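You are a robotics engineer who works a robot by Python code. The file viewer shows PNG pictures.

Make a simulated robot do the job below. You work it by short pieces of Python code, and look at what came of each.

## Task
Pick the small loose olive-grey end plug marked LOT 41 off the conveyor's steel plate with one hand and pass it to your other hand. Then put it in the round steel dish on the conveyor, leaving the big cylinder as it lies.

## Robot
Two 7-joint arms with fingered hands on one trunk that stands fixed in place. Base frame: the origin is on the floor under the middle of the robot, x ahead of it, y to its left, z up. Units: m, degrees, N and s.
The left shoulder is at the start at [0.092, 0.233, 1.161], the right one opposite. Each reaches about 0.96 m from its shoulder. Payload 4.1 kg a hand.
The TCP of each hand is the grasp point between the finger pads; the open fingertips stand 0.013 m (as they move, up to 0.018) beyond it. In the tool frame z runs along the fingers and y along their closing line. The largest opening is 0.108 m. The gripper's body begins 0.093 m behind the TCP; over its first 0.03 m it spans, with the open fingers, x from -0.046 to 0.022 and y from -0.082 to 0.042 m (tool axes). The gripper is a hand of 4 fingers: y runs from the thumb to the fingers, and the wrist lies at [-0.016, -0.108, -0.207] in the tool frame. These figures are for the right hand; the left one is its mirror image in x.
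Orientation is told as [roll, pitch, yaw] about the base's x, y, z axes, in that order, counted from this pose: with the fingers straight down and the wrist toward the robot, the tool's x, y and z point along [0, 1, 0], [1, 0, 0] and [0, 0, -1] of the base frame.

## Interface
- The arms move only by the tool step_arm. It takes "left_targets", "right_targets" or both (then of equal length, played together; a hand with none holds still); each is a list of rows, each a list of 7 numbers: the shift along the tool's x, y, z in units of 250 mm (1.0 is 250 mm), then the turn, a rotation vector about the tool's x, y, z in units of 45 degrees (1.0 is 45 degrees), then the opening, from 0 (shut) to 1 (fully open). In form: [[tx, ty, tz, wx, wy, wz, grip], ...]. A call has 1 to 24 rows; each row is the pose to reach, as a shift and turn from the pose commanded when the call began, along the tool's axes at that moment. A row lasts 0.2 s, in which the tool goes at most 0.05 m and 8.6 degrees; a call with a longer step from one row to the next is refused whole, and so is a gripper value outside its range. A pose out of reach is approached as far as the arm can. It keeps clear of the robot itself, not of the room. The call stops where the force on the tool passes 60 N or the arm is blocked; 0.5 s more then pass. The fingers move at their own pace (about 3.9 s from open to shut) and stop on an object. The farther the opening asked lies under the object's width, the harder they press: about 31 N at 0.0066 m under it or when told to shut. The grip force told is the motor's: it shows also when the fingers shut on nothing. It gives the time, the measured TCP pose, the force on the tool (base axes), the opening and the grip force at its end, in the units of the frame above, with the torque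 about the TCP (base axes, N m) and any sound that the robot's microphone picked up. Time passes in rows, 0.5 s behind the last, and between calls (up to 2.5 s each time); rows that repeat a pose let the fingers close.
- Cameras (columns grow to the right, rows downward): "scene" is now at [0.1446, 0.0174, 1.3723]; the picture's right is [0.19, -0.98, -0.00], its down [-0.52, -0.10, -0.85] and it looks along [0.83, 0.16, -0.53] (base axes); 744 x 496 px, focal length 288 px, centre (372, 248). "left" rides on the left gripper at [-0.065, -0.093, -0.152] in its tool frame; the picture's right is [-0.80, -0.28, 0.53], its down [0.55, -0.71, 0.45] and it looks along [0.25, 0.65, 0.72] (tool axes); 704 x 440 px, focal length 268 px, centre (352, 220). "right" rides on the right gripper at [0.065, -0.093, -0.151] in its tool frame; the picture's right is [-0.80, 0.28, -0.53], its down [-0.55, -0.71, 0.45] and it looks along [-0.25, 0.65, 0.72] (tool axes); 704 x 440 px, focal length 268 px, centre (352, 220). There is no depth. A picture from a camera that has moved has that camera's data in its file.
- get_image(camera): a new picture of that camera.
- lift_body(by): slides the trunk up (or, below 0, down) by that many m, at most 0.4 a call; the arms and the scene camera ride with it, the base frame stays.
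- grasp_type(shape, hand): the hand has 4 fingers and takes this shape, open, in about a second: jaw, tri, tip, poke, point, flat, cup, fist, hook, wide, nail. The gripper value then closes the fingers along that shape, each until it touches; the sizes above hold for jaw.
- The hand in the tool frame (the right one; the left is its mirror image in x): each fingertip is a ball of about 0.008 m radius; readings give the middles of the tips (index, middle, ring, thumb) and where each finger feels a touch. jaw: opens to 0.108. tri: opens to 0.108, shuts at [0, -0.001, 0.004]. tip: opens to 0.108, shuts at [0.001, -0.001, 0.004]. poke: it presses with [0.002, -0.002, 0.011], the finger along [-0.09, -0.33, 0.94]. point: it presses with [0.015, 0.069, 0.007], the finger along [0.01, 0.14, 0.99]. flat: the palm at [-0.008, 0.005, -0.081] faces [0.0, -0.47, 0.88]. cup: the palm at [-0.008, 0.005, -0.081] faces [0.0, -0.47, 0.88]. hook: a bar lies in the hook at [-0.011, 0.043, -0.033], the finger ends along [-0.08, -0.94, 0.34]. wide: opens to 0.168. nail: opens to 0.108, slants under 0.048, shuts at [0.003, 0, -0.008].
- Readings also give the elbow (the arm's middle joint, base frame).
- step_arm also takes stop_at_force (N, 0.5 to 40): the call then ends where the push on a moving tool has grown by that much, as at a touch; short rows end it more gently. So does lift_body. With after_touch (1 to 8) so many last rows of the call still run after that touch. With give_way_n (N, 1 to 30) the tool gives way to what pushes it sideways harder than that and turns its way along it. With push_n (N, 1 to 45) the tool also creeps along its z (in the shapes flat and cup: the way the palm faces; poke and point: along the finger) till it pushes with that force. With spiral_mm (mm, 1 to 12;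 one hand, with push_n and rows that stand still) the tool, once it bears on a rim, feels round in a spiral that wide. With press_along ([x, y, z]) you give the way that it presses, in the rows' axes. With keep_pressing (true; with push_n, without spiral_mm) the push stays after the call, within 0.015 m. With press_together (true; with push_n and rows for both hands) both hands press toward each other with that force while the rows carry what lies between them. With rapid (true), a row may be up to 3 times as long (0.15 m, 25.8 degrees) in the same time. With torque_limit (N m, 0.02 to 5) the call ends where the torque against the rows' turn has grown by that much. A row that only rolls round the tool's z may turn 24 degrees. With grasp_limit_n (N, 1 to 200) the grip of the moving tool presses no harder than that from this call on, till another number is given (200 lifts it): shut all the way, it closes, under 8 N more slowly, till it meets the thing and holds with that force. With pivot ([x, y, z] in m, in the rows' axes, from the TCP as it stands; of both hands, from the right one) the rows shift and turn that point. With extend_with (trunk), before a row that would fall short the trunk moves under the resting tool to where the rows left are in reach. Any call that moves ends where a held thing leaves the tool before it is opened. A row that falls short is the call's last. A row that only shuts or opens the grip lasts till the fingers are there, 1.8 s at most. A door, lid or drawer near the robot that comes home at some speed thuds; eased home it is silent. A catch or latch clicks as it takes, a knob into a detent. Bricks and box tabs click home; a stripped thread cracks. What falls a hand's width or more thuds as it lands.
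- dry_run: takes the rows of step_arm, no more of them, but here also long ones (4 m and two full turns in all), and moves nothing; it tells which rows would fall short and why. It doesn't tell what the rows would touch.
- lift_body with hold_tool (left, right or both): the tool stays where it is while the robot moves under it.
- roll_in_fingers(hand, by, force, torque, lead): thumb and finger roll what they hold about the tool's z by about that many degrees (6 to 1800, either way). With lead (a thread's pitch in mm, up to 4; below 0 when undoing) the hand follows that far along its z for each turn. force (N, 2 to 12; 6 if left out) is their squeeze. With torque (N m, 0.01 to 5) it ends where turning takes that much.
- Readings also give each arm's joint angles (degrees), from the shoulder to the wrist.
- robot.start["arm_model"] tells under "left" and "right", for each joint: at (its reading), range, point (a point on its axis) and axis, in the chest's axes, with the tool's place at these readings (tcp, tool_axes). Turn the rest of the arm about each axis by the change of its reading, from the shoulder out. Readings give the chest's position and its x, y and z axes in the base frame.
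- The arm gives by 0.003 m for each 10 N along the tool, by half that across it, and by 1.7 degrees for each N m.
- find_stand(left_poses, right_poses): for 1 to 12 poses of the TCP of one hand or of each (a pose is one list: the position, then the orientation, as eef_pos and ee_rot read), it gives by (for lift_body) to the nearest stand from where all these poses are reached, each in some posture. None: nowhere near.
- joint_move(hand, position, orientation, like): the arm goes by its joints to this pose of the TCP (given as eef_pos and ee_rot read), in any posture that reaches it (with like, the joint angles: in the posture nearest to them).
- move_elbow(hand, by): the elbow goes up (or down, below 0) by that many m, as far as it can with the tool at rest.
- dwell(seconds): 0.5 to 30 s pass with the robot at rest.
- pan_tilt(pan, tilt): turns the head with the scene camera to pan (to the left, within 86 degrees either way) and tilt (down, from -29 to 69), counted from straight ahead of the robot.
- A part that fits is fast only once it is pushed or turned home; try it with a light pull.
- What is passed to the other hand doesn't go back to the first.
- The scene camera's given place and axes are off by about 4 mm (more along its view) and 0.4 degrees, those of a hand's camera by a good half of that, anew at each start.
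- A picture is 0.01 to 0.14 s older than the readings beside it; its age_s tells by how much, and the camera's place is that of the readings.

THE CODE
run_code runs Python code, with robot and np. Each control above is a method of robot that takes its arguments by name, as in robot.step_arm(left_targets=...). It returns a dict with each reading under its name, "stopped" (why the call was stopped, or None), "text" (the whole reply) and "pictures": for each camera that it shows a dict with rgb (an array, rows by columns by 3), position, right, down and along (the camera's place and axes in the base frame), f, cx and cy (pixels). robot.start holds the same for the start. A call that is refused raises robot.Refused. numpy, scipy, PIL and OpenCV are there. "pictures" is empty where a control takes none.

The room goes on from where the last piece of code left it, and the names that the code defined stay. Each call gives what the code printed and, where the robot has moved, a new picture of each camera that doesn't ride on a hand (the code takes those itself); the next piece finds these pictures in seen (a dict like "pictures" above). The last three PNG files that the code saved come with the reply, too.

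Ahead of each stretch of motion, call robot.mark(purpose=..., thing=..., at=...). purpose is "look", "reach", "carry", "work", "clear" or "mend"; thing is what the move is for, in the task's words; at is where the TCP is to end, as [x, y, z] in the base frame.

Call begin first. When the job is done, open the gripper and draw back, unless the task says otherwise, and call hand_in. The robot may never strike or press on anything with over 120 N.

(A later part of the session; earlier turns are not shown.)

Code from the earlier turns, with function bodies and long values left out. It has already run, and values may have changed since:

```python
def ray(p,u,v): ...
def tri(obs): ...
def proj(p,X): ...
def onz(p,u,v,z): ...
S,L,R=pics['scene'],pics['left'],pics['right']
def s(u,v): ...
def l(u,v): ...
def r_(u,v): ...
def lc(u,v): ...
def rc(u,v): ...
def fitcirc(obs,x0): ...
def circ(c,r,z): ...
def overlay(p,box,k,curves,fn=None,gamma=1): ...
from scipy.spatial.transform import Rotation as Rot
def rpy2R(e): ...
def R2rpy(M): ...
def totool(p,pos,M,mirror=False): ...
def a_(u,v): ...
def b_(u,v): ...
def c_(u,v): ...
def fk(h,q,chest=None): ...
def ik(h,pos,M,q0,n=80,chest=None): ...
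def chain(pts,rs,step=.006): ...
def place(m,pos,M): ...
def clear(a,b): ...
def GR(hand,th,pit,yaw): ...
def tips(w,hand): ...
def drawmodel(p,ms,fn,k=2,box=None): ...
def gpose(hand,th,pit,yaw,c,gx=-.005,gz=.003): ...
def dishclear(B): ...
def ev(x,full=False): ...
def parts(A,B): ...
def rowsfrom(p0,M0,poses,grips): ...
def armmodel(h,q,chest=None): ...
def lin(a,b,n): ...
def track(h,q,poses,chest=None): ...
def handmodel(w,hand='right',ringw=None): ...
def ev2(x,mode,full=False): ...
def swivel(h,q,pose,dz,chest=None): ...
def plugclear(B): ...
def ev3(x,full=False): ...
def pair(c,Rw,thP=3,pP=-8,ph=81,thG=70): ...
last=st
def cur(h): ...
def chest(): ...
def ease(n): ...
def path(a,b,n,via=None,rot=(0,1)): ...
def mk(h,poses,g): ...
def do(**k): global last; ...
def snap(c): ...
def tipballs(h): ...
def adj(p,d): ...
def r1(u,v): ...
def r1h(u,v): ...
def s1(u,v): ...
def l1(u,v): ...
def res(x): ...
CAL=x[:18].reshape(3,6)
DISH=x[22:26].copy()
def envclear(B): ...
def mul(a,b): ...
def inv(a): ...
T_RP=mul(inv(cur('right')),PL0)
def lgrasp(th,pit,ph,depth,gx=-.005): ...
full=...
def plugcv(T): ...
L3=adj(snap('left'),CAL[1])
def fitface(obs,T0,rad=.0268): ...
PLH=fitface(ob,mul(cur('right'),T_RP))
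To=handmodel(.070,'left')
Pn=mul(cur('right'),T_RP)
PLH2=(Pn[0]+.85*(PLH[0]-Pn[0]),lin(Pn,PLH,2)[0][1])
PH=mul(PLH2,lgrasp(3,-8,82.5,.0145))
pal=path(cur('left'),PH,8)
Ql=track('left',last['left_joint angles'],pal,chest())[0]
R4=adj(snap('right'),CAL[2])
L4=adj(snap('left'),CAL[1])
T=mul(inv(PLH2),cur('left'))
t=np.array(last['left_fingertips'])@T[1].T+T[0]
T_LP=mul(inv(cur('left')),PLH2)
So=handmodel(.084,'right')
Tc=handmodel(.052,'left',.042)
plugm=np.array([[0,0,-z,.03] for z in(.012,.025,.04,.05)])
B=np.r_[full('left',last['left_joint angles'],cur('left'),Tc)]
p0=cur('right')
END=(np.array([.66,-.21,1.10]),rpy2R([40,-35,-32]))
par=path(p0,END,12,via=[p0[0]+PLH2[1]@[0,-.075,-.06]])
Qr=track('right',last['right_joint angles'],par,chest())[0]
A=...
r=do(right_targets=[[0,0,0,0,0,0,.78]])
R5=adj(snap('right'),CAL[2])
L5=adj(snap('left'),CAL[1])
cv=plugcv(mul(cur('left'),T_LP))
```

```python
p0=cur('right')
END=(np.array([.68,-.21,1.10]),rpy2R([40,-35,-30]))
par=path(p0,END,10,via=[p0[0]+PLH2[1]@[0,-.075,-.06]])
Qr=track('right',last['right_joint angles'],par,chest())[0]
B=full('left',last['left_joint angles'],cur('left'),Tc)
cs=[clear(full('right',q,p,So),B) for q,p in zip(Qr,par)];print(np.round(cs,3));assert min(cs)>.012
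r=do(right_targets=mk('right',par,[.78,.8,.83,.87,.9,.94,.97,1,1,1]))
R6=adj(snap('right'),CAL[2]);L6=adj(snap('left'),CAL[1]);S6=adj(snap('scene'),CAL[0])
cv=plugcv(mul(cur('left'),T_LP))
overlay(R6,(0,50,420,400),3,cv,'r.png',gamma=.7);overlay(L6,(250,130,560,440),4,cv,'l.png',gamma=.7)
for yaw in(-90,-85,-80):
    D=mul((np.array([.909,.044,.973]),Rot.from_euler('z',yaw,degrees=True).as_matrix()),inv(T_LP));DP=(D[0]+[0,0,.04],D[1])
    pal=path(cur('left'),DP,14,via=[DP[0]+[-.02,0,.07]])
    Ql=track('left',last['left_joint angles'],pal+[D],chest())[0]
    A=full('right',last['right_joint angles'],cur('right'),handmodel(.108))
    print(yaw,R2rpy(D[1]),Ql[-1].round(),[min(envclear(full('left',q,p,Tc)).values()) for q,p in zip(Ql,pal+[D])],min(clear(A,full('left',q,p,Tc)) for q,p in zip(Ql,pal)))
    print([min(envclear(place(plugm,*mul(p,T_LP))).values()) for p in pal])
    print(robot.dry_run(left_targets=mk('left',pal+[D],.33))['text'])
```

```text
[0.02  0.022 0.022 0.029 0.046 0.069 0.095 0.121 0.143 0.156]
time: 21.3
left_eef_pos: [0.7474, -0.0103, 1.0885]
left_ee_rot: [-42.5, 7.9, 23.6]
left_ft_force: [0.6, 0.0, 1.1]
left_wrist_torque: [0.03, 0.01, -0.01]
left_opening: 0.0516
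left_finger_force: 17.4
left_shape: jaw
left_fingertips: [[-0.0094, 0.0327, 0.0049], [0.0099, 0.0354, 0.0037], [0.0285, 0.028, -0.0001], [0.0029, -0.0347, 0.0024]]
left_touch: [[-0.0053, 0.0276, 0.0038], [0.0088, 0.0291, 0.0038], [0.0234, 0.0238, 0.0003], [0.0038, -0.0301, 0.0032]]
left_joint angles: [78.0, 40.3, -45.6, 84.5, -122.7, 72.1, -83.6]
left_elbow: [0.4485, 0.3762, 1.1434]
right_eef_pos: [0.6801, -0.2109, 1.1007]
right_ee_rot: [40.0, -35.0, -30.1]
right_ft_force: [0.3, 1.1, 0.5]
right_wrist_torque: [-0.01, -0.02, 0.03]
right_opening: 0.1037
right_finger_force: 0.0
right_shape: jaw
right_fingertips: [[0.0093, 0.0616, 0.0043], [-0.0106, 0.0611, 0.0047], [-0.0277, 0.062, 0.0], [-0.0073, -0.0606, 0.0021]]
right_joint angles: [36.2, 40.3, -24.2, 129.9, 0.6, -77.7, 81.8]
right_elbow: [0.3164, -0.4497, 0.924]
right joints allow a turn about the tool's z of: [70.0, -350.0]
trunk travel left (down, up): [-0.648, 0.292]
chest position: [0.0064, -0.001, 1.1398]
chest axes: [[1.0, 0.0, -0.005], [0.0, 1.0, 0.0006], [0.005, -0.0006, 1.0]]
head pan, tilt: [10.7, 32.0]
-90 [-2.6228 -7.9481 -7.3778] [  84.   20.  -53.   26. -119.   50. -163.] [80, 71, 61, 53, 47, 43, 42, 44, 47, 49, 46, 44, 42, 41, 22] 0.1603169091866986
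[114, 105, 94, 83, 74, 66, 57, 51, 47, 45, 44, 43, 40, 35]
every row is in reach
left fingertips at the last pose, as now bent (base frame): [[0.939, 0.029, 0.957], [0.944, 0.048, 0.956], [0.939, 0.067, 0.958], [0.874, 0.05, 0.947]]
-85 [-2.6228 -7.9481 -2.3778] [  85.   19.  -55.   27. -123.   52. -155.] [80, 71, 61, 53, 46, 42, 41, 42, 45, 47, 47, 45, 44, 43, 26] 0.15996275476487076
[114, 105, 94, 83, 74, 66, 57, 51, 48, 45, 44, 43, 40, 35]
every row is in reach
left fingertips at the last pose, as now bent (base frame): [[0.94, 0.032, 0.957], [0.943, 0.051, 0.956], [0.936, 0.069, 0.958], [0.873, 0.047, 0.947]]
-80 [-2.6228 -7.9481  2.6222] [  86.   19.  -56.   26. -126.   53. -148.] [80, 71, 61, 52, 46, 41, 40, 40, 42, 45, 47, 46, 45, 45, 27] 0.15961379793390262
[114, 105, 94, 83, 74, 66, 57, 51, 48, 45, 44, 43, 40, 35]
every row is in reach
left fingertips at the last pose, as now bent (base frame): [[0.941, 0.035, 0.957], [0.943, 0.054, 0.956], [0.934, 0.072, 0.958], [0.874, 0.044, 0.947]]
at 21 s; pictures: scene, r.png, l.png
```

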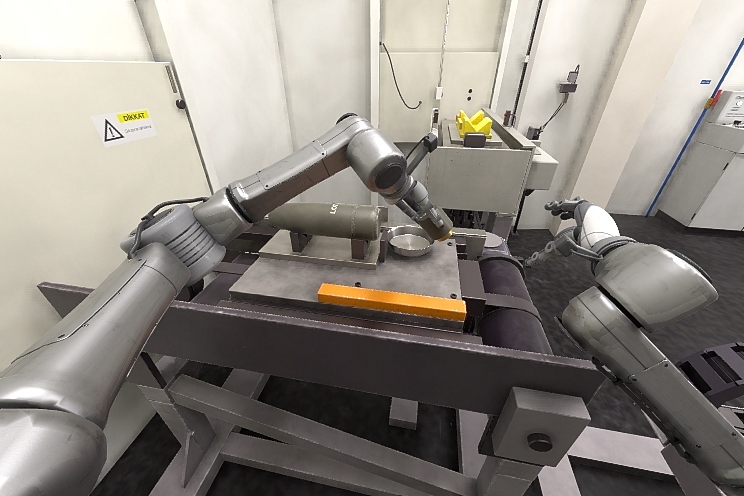

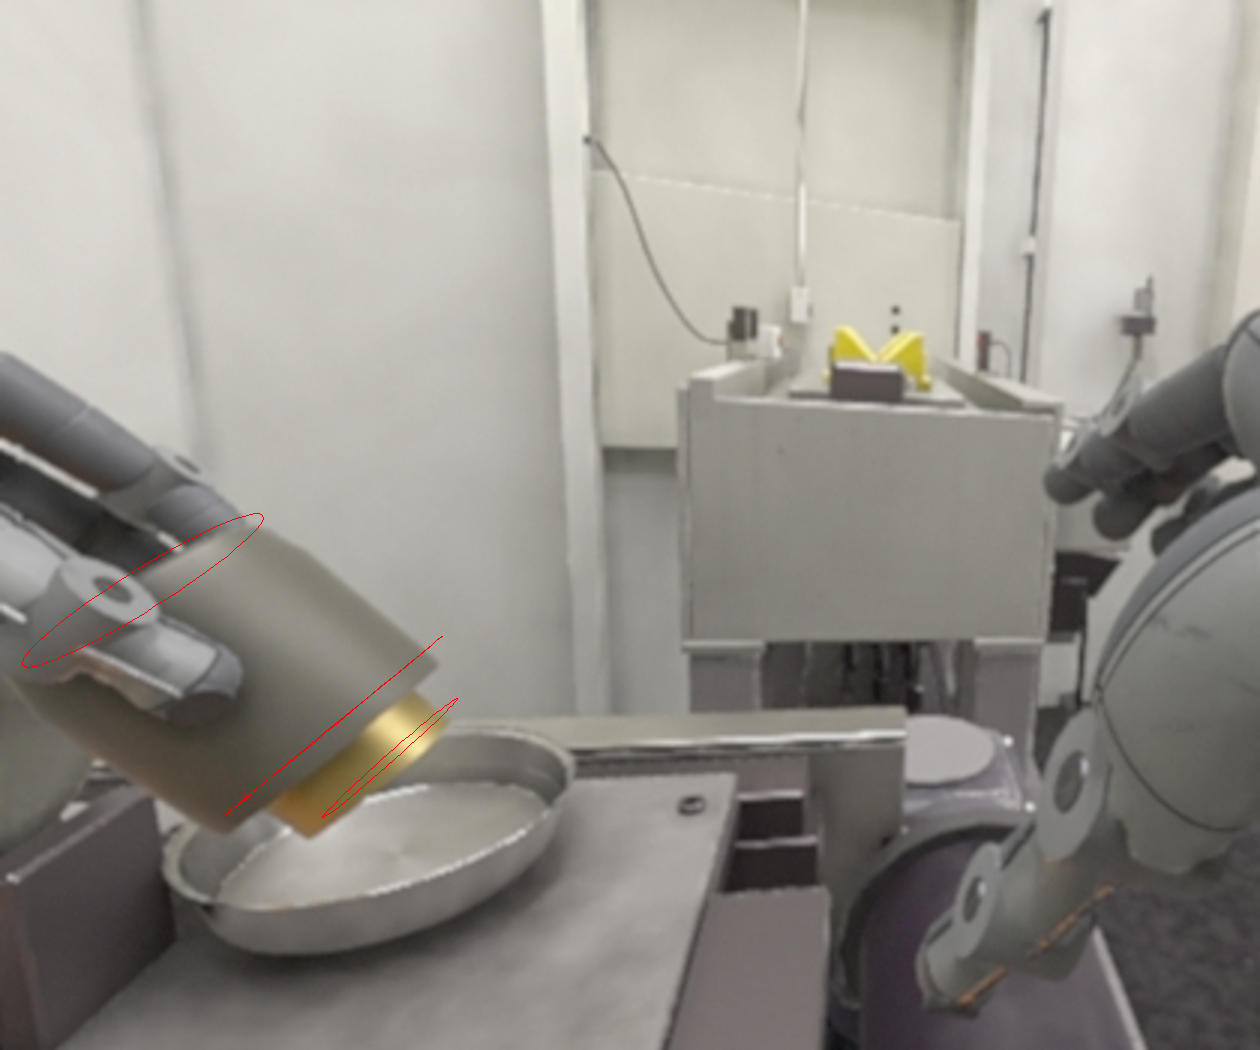

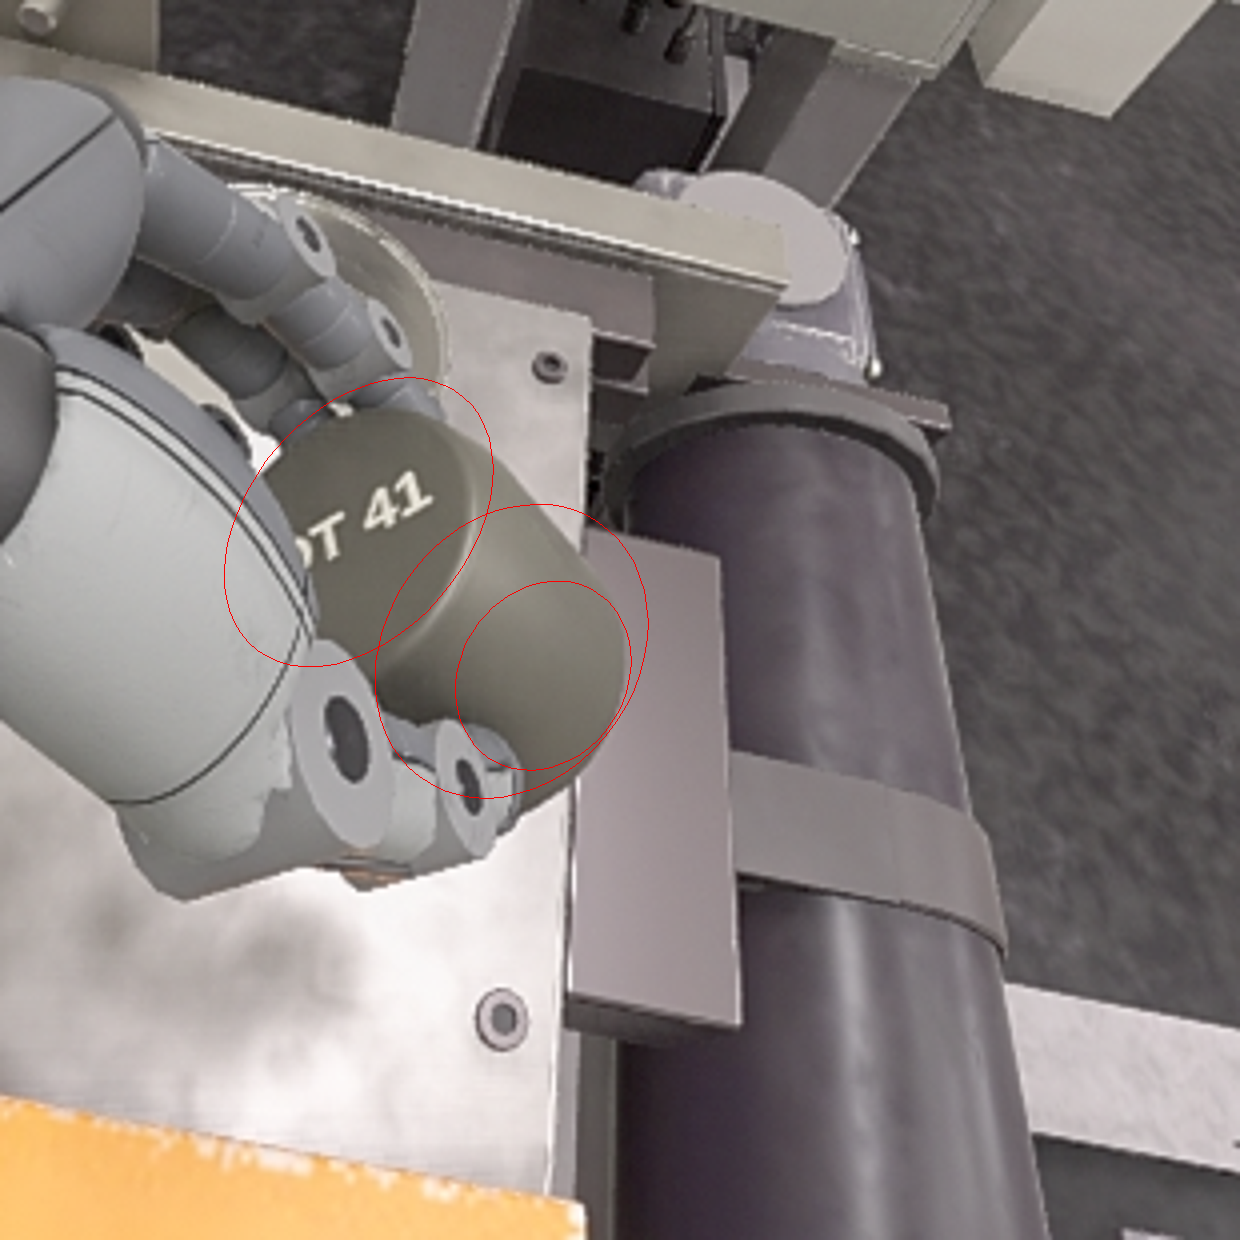

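```python
D=mul((np.array([.910,.043,.974]),Rot.from_euler('z',-83,degrees=True).as_matrix()),inv(T_LP));DP=(D[0]+[0,0,.022],D[1])
pal=path(cur('left'),DP,15,via=[DP[0]+[-.01,0,.10]])
Ql=track('left',last['left_joint angles'],pal,chest())[0]
pm=np.r_[plugm[:3],[[.012*np.cos(a),.012*np.sin(a),-.063,.01] for a in np.arange(0,6.2,.8)]]
c1=[min(envclear(full('left',q,p,Tc)).values()) for q,p in zip(Ql,pal)];c2=[min(envclear(place(pm,*mul(p,T_LP))).values()) for p in pal];print(c1,c2)
assert min(c1)>25 and min(c2)>25 and robot.dry_run(left_targets=mk('left',pal,.33))['text'].startswith('every')
robot.mark(purpose='carry',thing='end plug marked LOT 41, into the round steel dish',at=[float(v) for v in D[0]])
r=do(left_targets=mk('left',pal,.33));print(DP[0],R2rpy(DP[1]))
R7=adj(snap('right'),CAL[2]);L7=adj(snap('left'),CAL[1]);S7=adj(snap('scene'),CAL[0])
cv=plugcv(mul(cur('left'),T_LP))+[circ(DISH,DISH[3],DISH[2])]
overlay(R7,(20,220,240,400),6,cv,'r.png',gamma=.7);overlay(L7,(250,130,560,440),4,cv,'l.png',gamma=.7);overlay(S7,(360,180,460,280),10,cv,'s.png',gamma=.7)
```

```text
[80, 72, 64, 56, 50, 46, 44, 44, 45, 46, 45, 41, 38, 36, 35] [115, 106, 97, 87, 78, 71, 65, 61, 54, 49, 45, 44, 39, 31, 26]
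time: 25.6
left_eef_pos: [0.9076, 0.0411, 0.979]
left_ee_rot: [-2.8, -8.0, -0.2]
left_ft_force: [-0.4, 0.6, 0.3]
left_wrist_torque: [-0.02, 0.0, 0.0]
left_opening: 0.0515
left_finger_force: 16.7
left_shape: jaw
left_fingertips: [[-0.0086, 0.0319, 0.0042], [0.0099, 0.0354, 0.0037], [0.0269, 0.0281, 0.0], [0.0029, -0.0347, 0.0024]]
left_touch: [[-0.0075, 0.0286, 0.0034], [0.0083, 0.0301, 0.0037], [0.0226, 0.0239, -0.0001], [0.0035, -0.0303, 0.0025]]
left_joint angles: [87.5, 21.1, -56.8, 29.7, -122.6, 54.5, -150.3]
left_elbow: [0.4772, 0.232, 1.16]
right_eef_pos: [0.6804, -0.2111, 1.1004]
right_ee_rot: [40.0, -35.0, -30.2]
right_ft_force: [0.4, 0.2, 0.3]
right_wrist_torque: [0.0, 0.0, 0.0]
right_opening: 0.1037
right_finger_force: 0.0
right_shape: jaw
right_fingertips: [[0.0093, 0.0616, 0.0043], [-0.0106, 0.0611, 0.0047], [-0.0277, 0.062, 0.0], [-0.0073, -0.0606, 0.0021]]
right_joint angles: [36.2, 40.3, -24.2, 130.0, 0.4, -77.7, 81.8]
right_elbow: [0.3164, -0.4497, 0.924]
left joints allow a turn about the tool's z of: [10.0, -20.0]
trunk travel left (down, up): [-0.648, 0.292]
chest position: [0.0069, -0.001, 1.1398]
chest axes: [[1.0, 0.0, -0.0055], [0.0, 1.0, 0.0006], [0.0055, -0.0006, 1.0]]
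head pan, tilt: [10.7, 32.0]
[0.9082 0.0399 0.9775] [-2.6228 -7.9481 -0.3778]
at 26 s; pictures: scene, r.png, l.png, s.png
```

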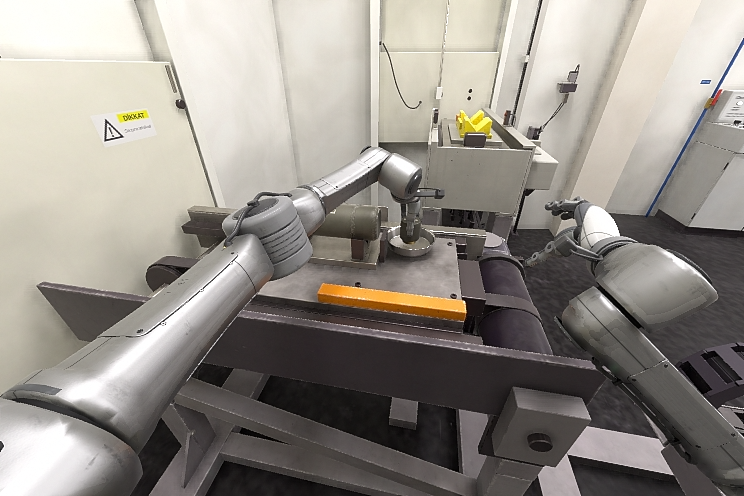

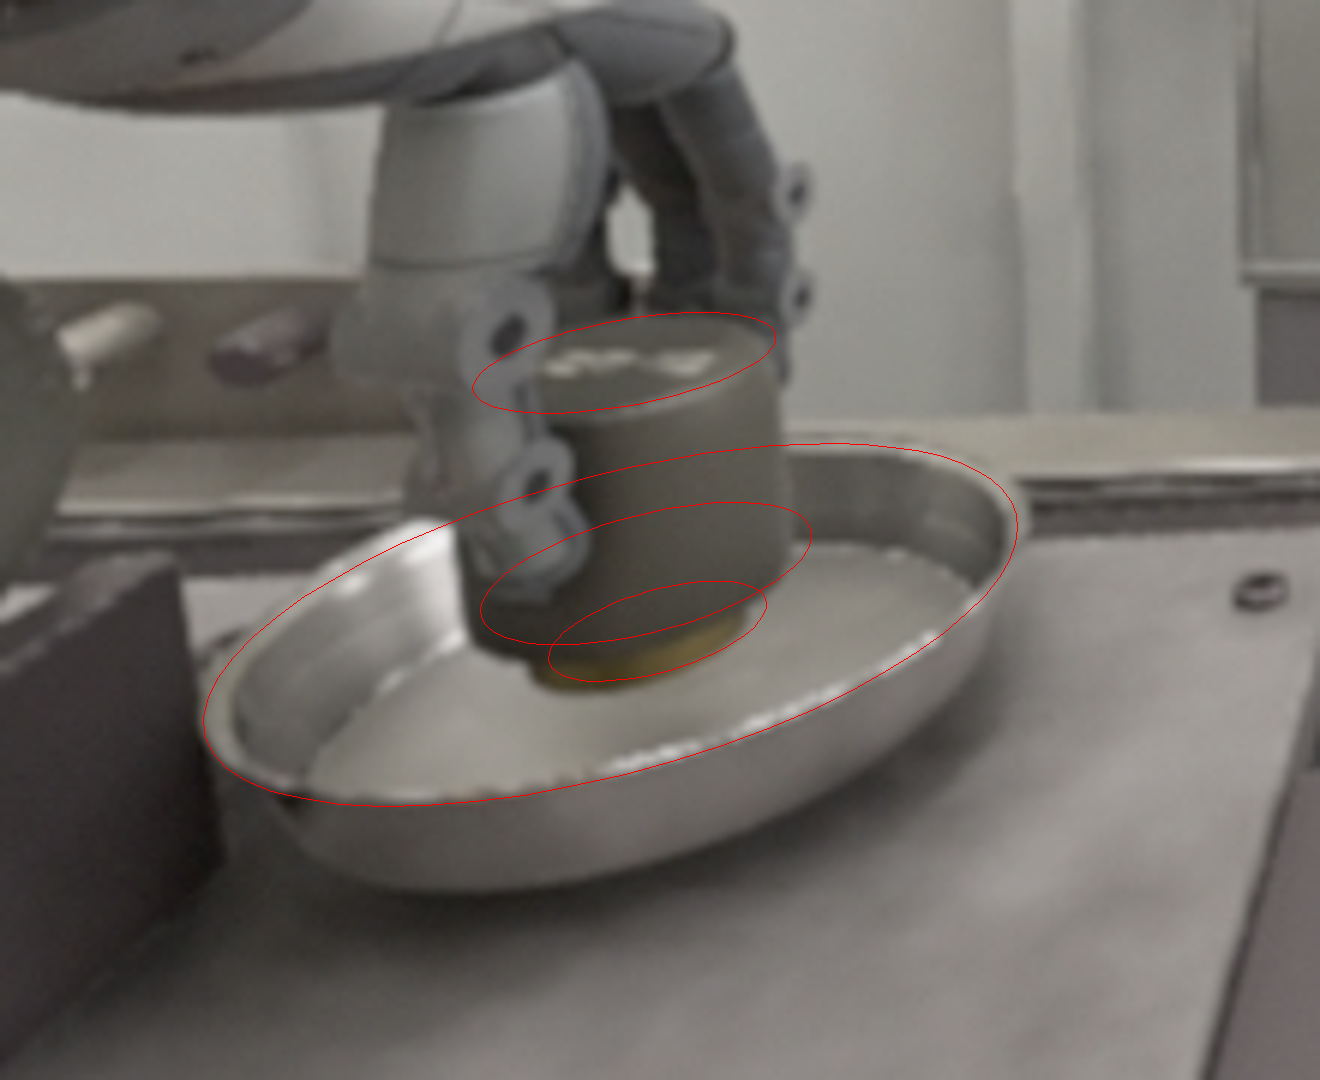

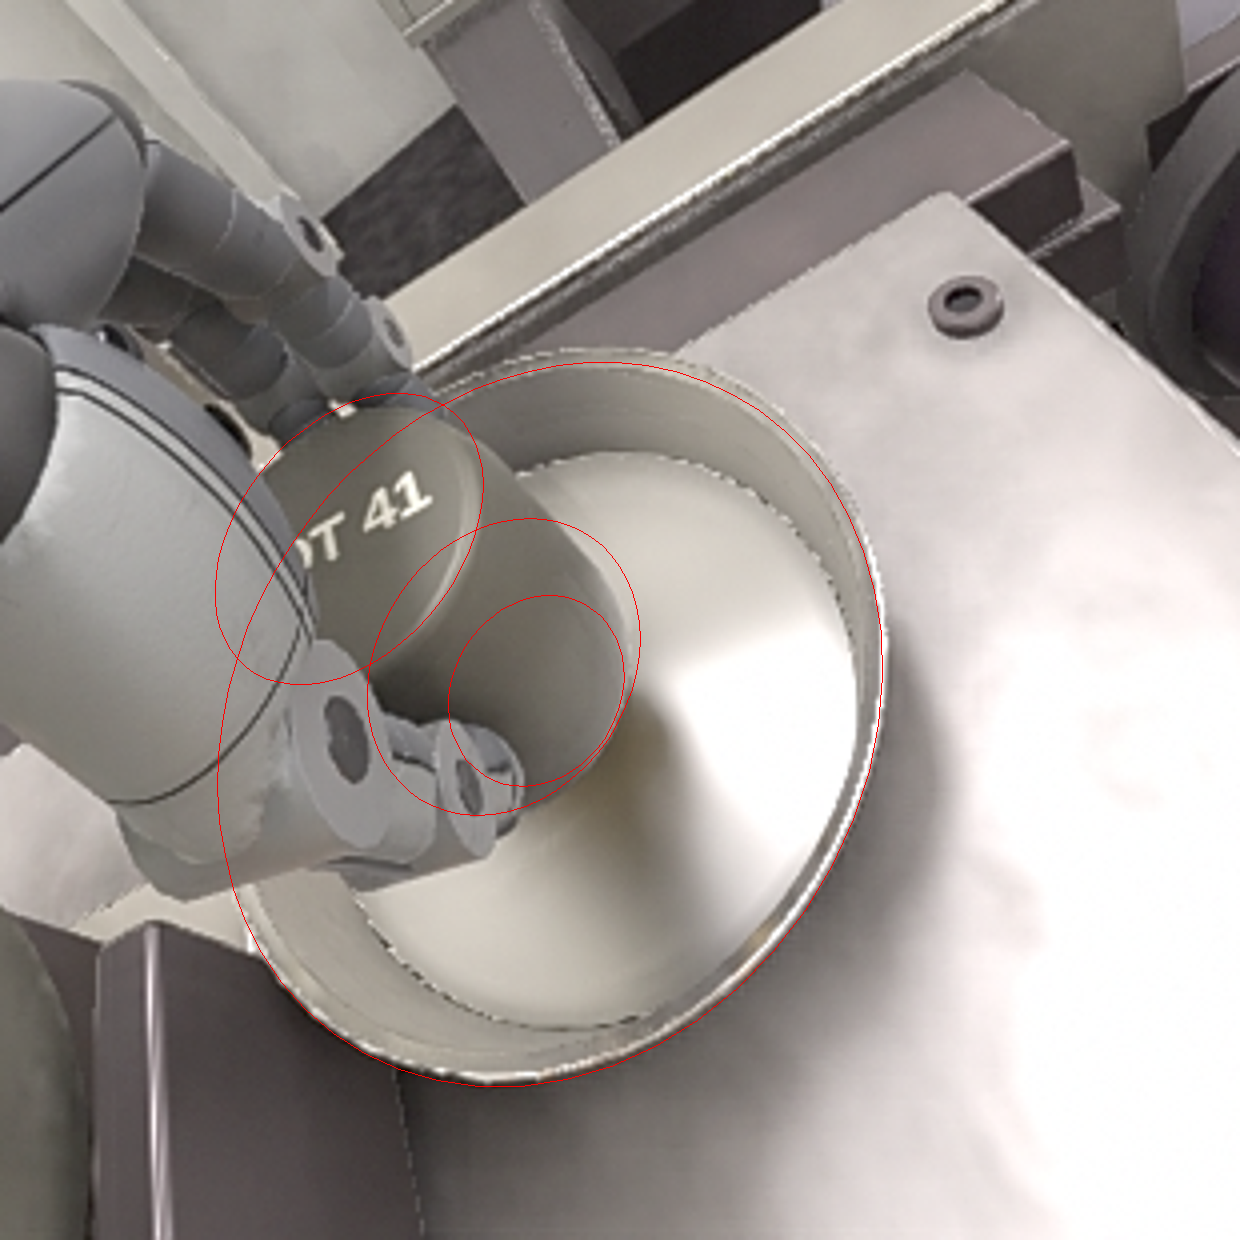

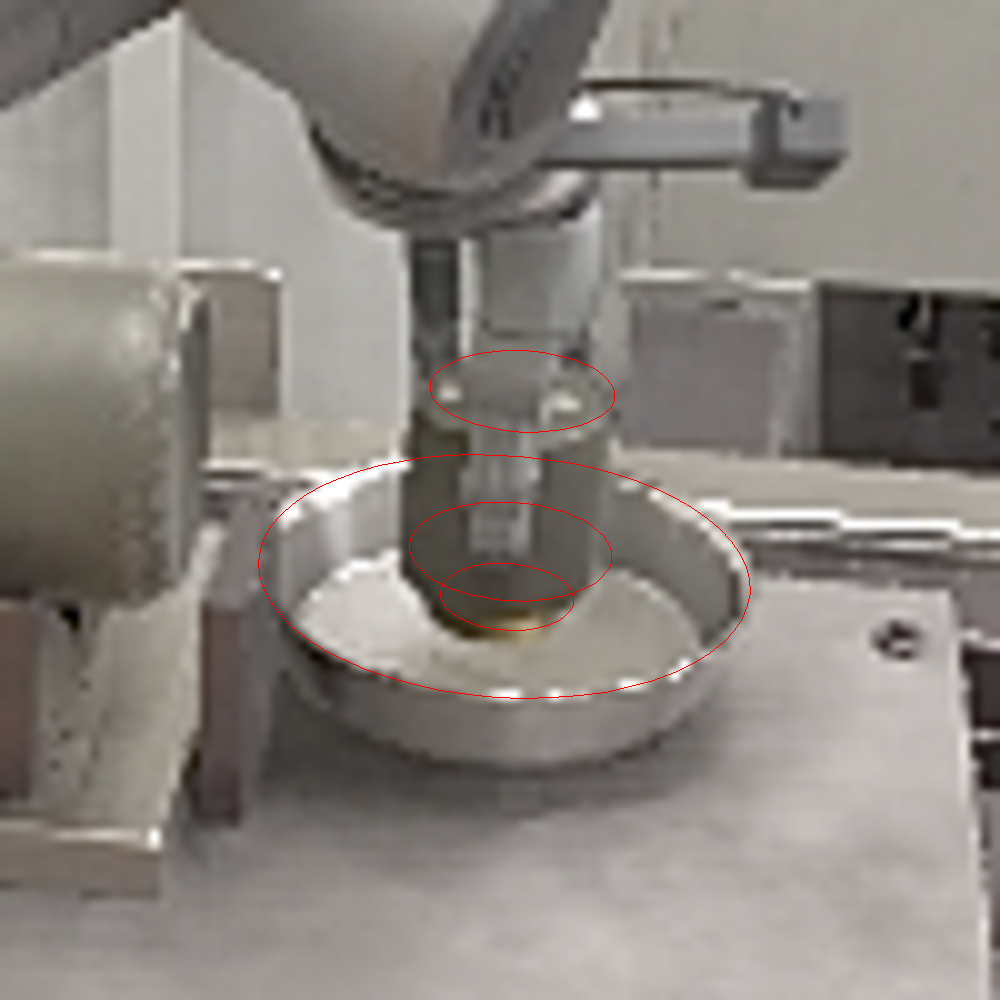

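```python
p0=cur('left')
dz=np.cumsum([.004,.004,.004,.003]+[.002]*9)
pal=[(p0[0]-[0,0,d],p0[1]) for d in dz]
print(robot.dry_run(left_targets=mk('left',pal,.33))['text'])
r=do(left_targets=mk('left',pal,.33),stop_at_force=3);print(r['stopped'])
R8=adj(snap('right'),CAL[2]);L8=adj(snap('left'),CAL[1])
cv=[circ(DISH,DISH[3],DISH[2])]
overlay(R8,(0,150,260,400),5,cv,'r.png',gamma=.7);overlay(L8,(250,130,560,440),4,cv,'l.png',gamma=.7)
```

```text
every row is in reach
left fingertips at the last pose, as now bent (base frame): [[0.941, 0.032, 0.947], [0.944, 0.051, 0.946], [0.937, 0.068, 0.948], [0.875, 0.044, 0.937]]
time: 27.6
left_eef_pos: [0.9083, 0.0434, 0.9632]
left_ee_rot: [-2.9, -8.1, -0.1]
left_ft_force: [2.0, -0.2, -0.1]
left_wrist_torque: [-0.04, 0.05, -0.01]
left_opening: 0.0515
left_finger_force: 16.8
left_shape: jaw
left_fingertips: [[-0.0092, 0.034, 0.0042], [0.0099, 0.0354, 0.0037], [0.0269, 0.0281, 0.0], [0.0029, -0.0347, 0.0024]]
left_touch: [[-0.0074, 0.0284, 0.0034], [0.009, 0.0307, 0.0038], [0.0227, 0.024, 0.0003], [0.0037, -0.0294, 0.0026]]
left_joint angles: [86.4, 20.8, -57.3, 29.5, -122.8, 53.3, -150.0]
left_elbow: [0.4778, 0.2325, 1.1542]
right_eef_pos: [0.6802, -0.2114, 1.1004]
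right_ee_rot: [40.2, -35.0, -30.2]
right_ft_force: [0.3, -1.0, 0.2]
right_wrist_torque: [-0.02, 0.0, -0.02]
right_opening: 0.1037
right_finger_force: 0.1
right_shape: jaw
right_fingertips: [[0.0093, 0.0616, 0.0043], [-0.0106, 0.0611, 0.0047], [-0.0277, 0.062, 0.0], [-0.0073, -0.0606, 0.0021]]
right_joint angles: [36.2, 40.2, -24.2, 129.9, 0.4, -77.7, 81.8]
right_elbow: [0.3164, -0.4497, 0.924]
left joints allow a turn about the tool's z of: [10.0, -30.0]
trunk travel left (down, up): [-0.647, 0.293]
chest position: [0.0063, -0.0014, 1.1398]
chest axes: [[1.0, 0.0, -0.0049], [0.0, 1.0, 0.001], [0.0049, -0.001, 1.0]]
head pan, tilt: [10.7, 32.0]
stopped in row 8 (left hand): the force on the tool changed by as much as was asked; the commanded pose now lies on the row's line, as far along as the tool got
stopped in row 8 (left hand): the force on the tool changed by as much as was asked; the commanded pose now lies on the row's line, as far along as the tool got
at 28 s; pictures: scene, r.png, l.png
```

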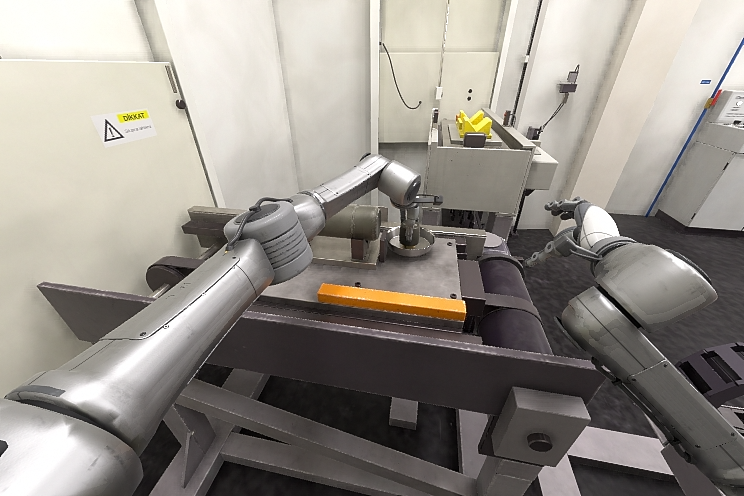

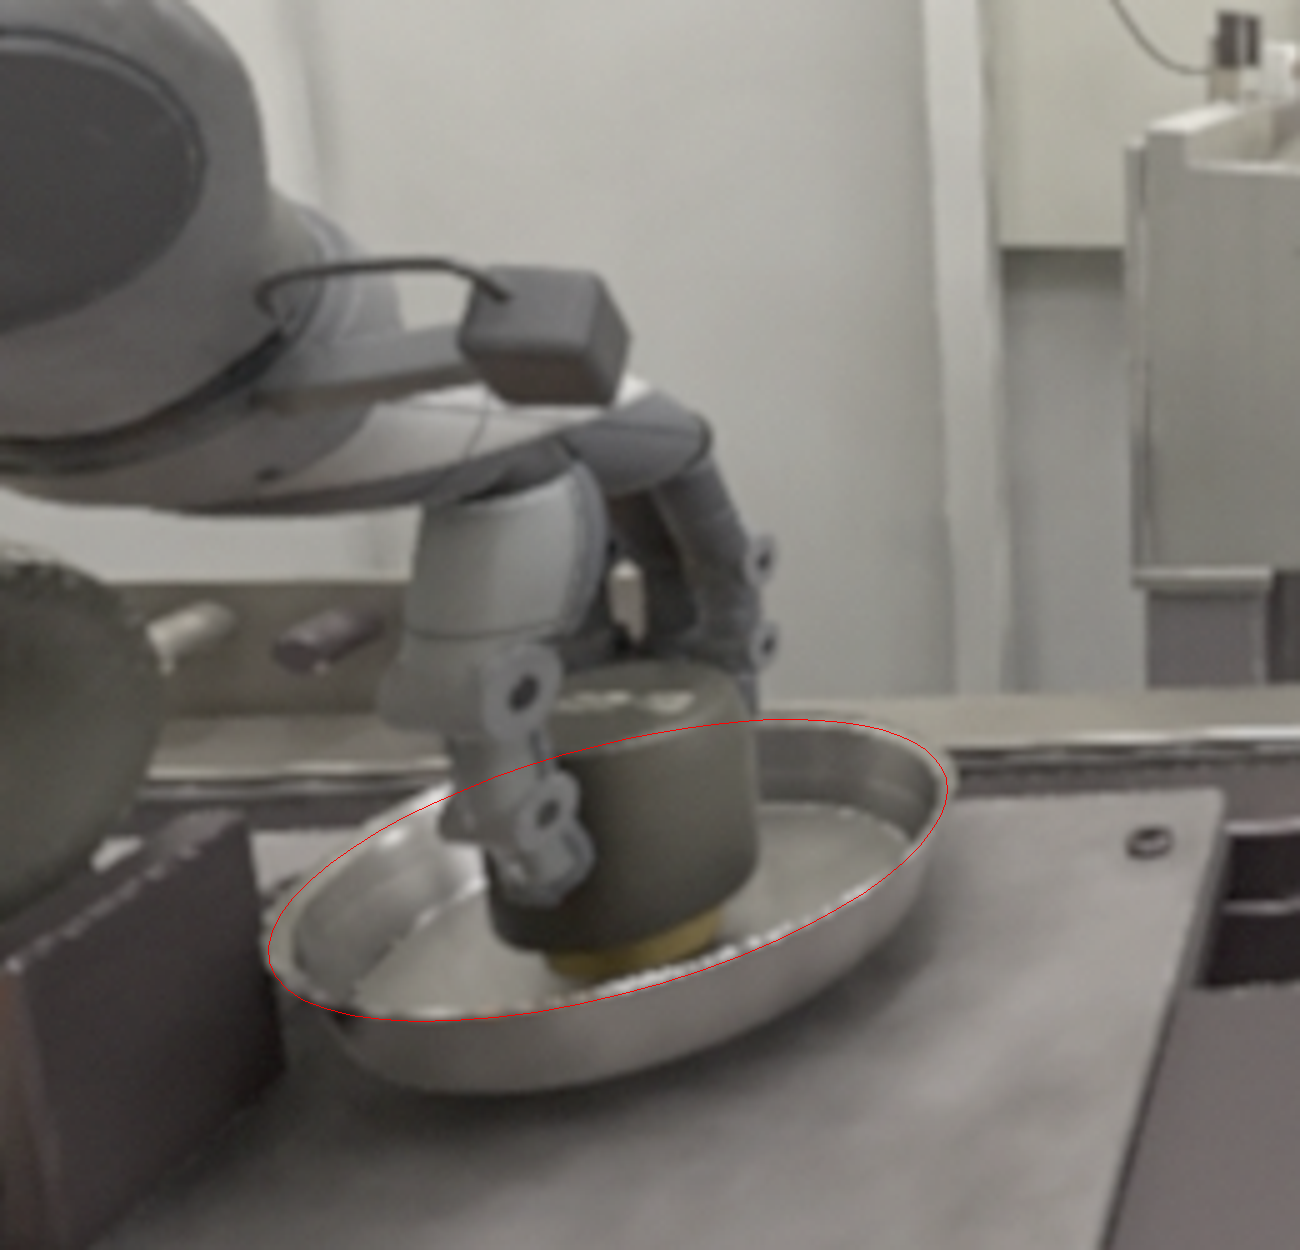

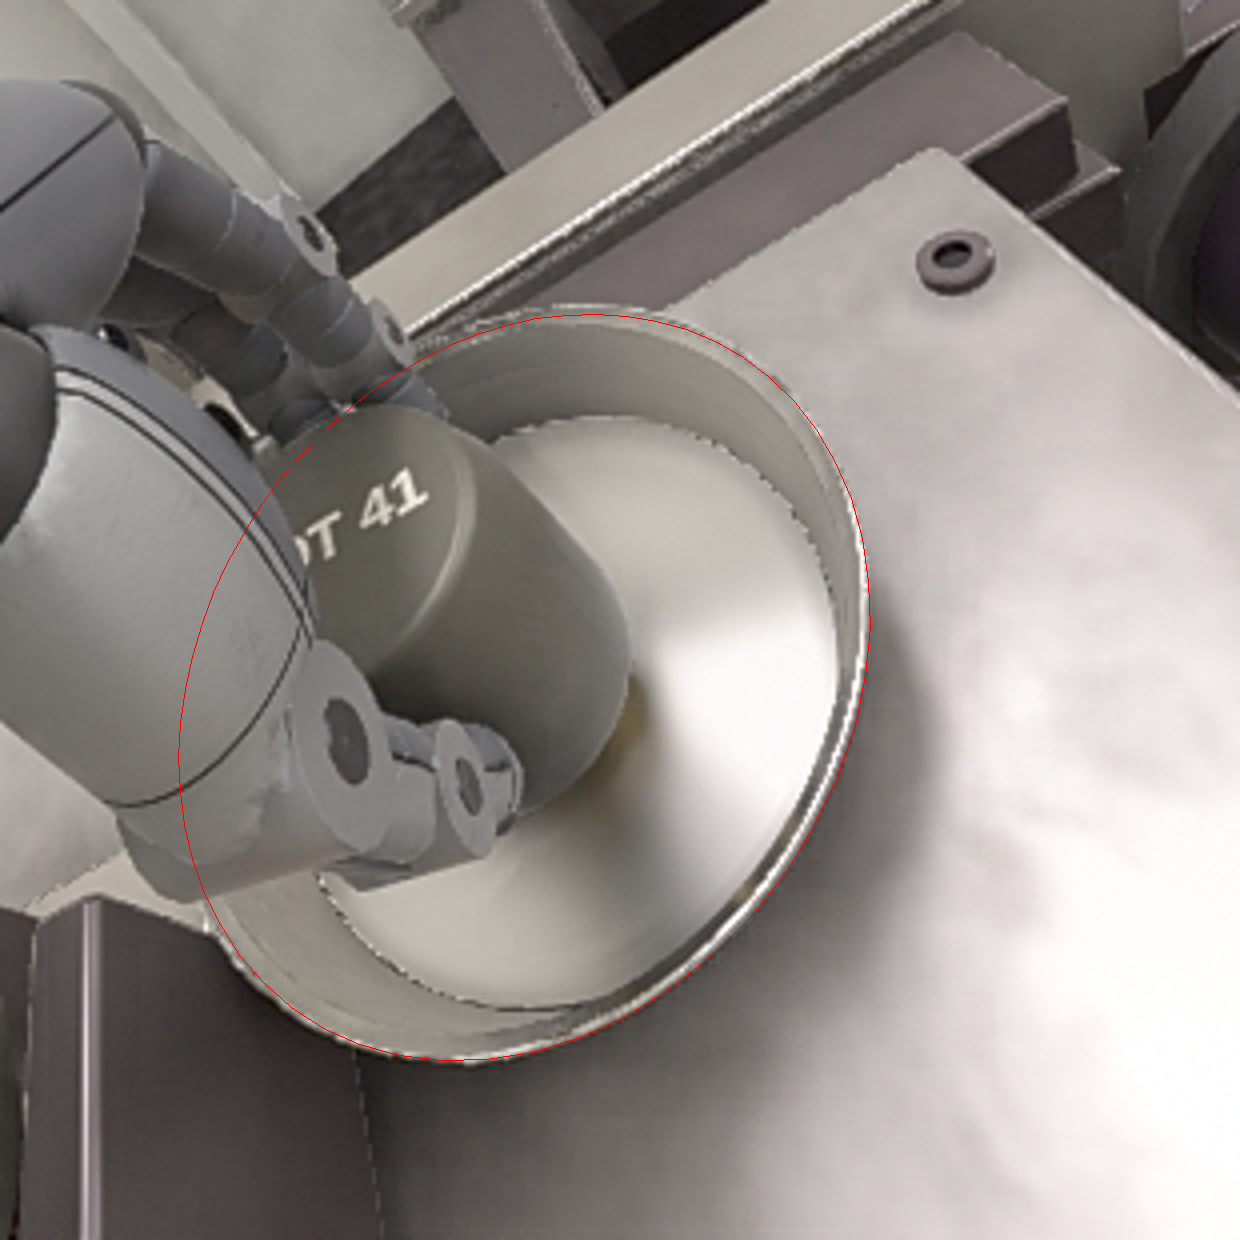

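```python
print('floor',tri([(R4,100+365/3,50+985/3),(L3,290+245/6,190+343/6),(R6,402/3,50+852/3),(adj(L,CAL[1]),390+412/8,80+402/8),(adj(R,CAL[2]),120+772/8,90+408/8)]))
flo=[(L8,250+u/4,130+v/4) for u,v in[(500,440),(610,417),(720,442),(800,520),(836,620),(325,885),(400,972),(520,1010)]]+[(R8,u/5,150+v/5) for u,v in[(770,803),(850,808),(900,830),(360,990),(410,935)]]
print('floor ring',fitcirc(flo,[.915,.046,.905,.062]))
P8=mul(cur('left'),T_LP)
ob=[(L8,250+u/4,130+v/4) for u,v in[(275,455),(330,415),(390,403),(440,425),(465,490),(450,570),(400,640)]]+[(R8,u/5,150+v/5) for u,v in[(570,672),(660,660),(720,668),(738,690),(700,722),(630,745),(570,752)]]
Pf=fitface(ob,P8,.026);print(Pf[0],Pf[1][:,2])
overlay(R8,(60,260,220,390),8,plugcv(Pf),'r.png',gamma=.6)
P6=mul(mul((np.array([.7474,-.0103,1.0885]),rpy2R([-42.5,7.9,23.6])),inv(cur('left'))),Pf)
overlay(R6,(0,190,200,360),6,plugcv(P6),'r6.png',gamma=.7)
```

```text
floor (array([0.9132, 0.0454, 0.9083]), [0.002, 0.003, 0.0021, 0.0015, 0.0005])
floor ring (array([0.9129, 0.0444, 0.9119, 0.0616]), np.float64(0.0017268419006112035))
fit [-0.0016 -0.0003 -0.0002] [2.0699 3.6584] 0.025517165781861664 2.43763126820902
[0.9095 0.0481 0.9814] [-0.0304 -0.0631  0.9975]
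at 28 s; pictures: r.png, r6.png
```

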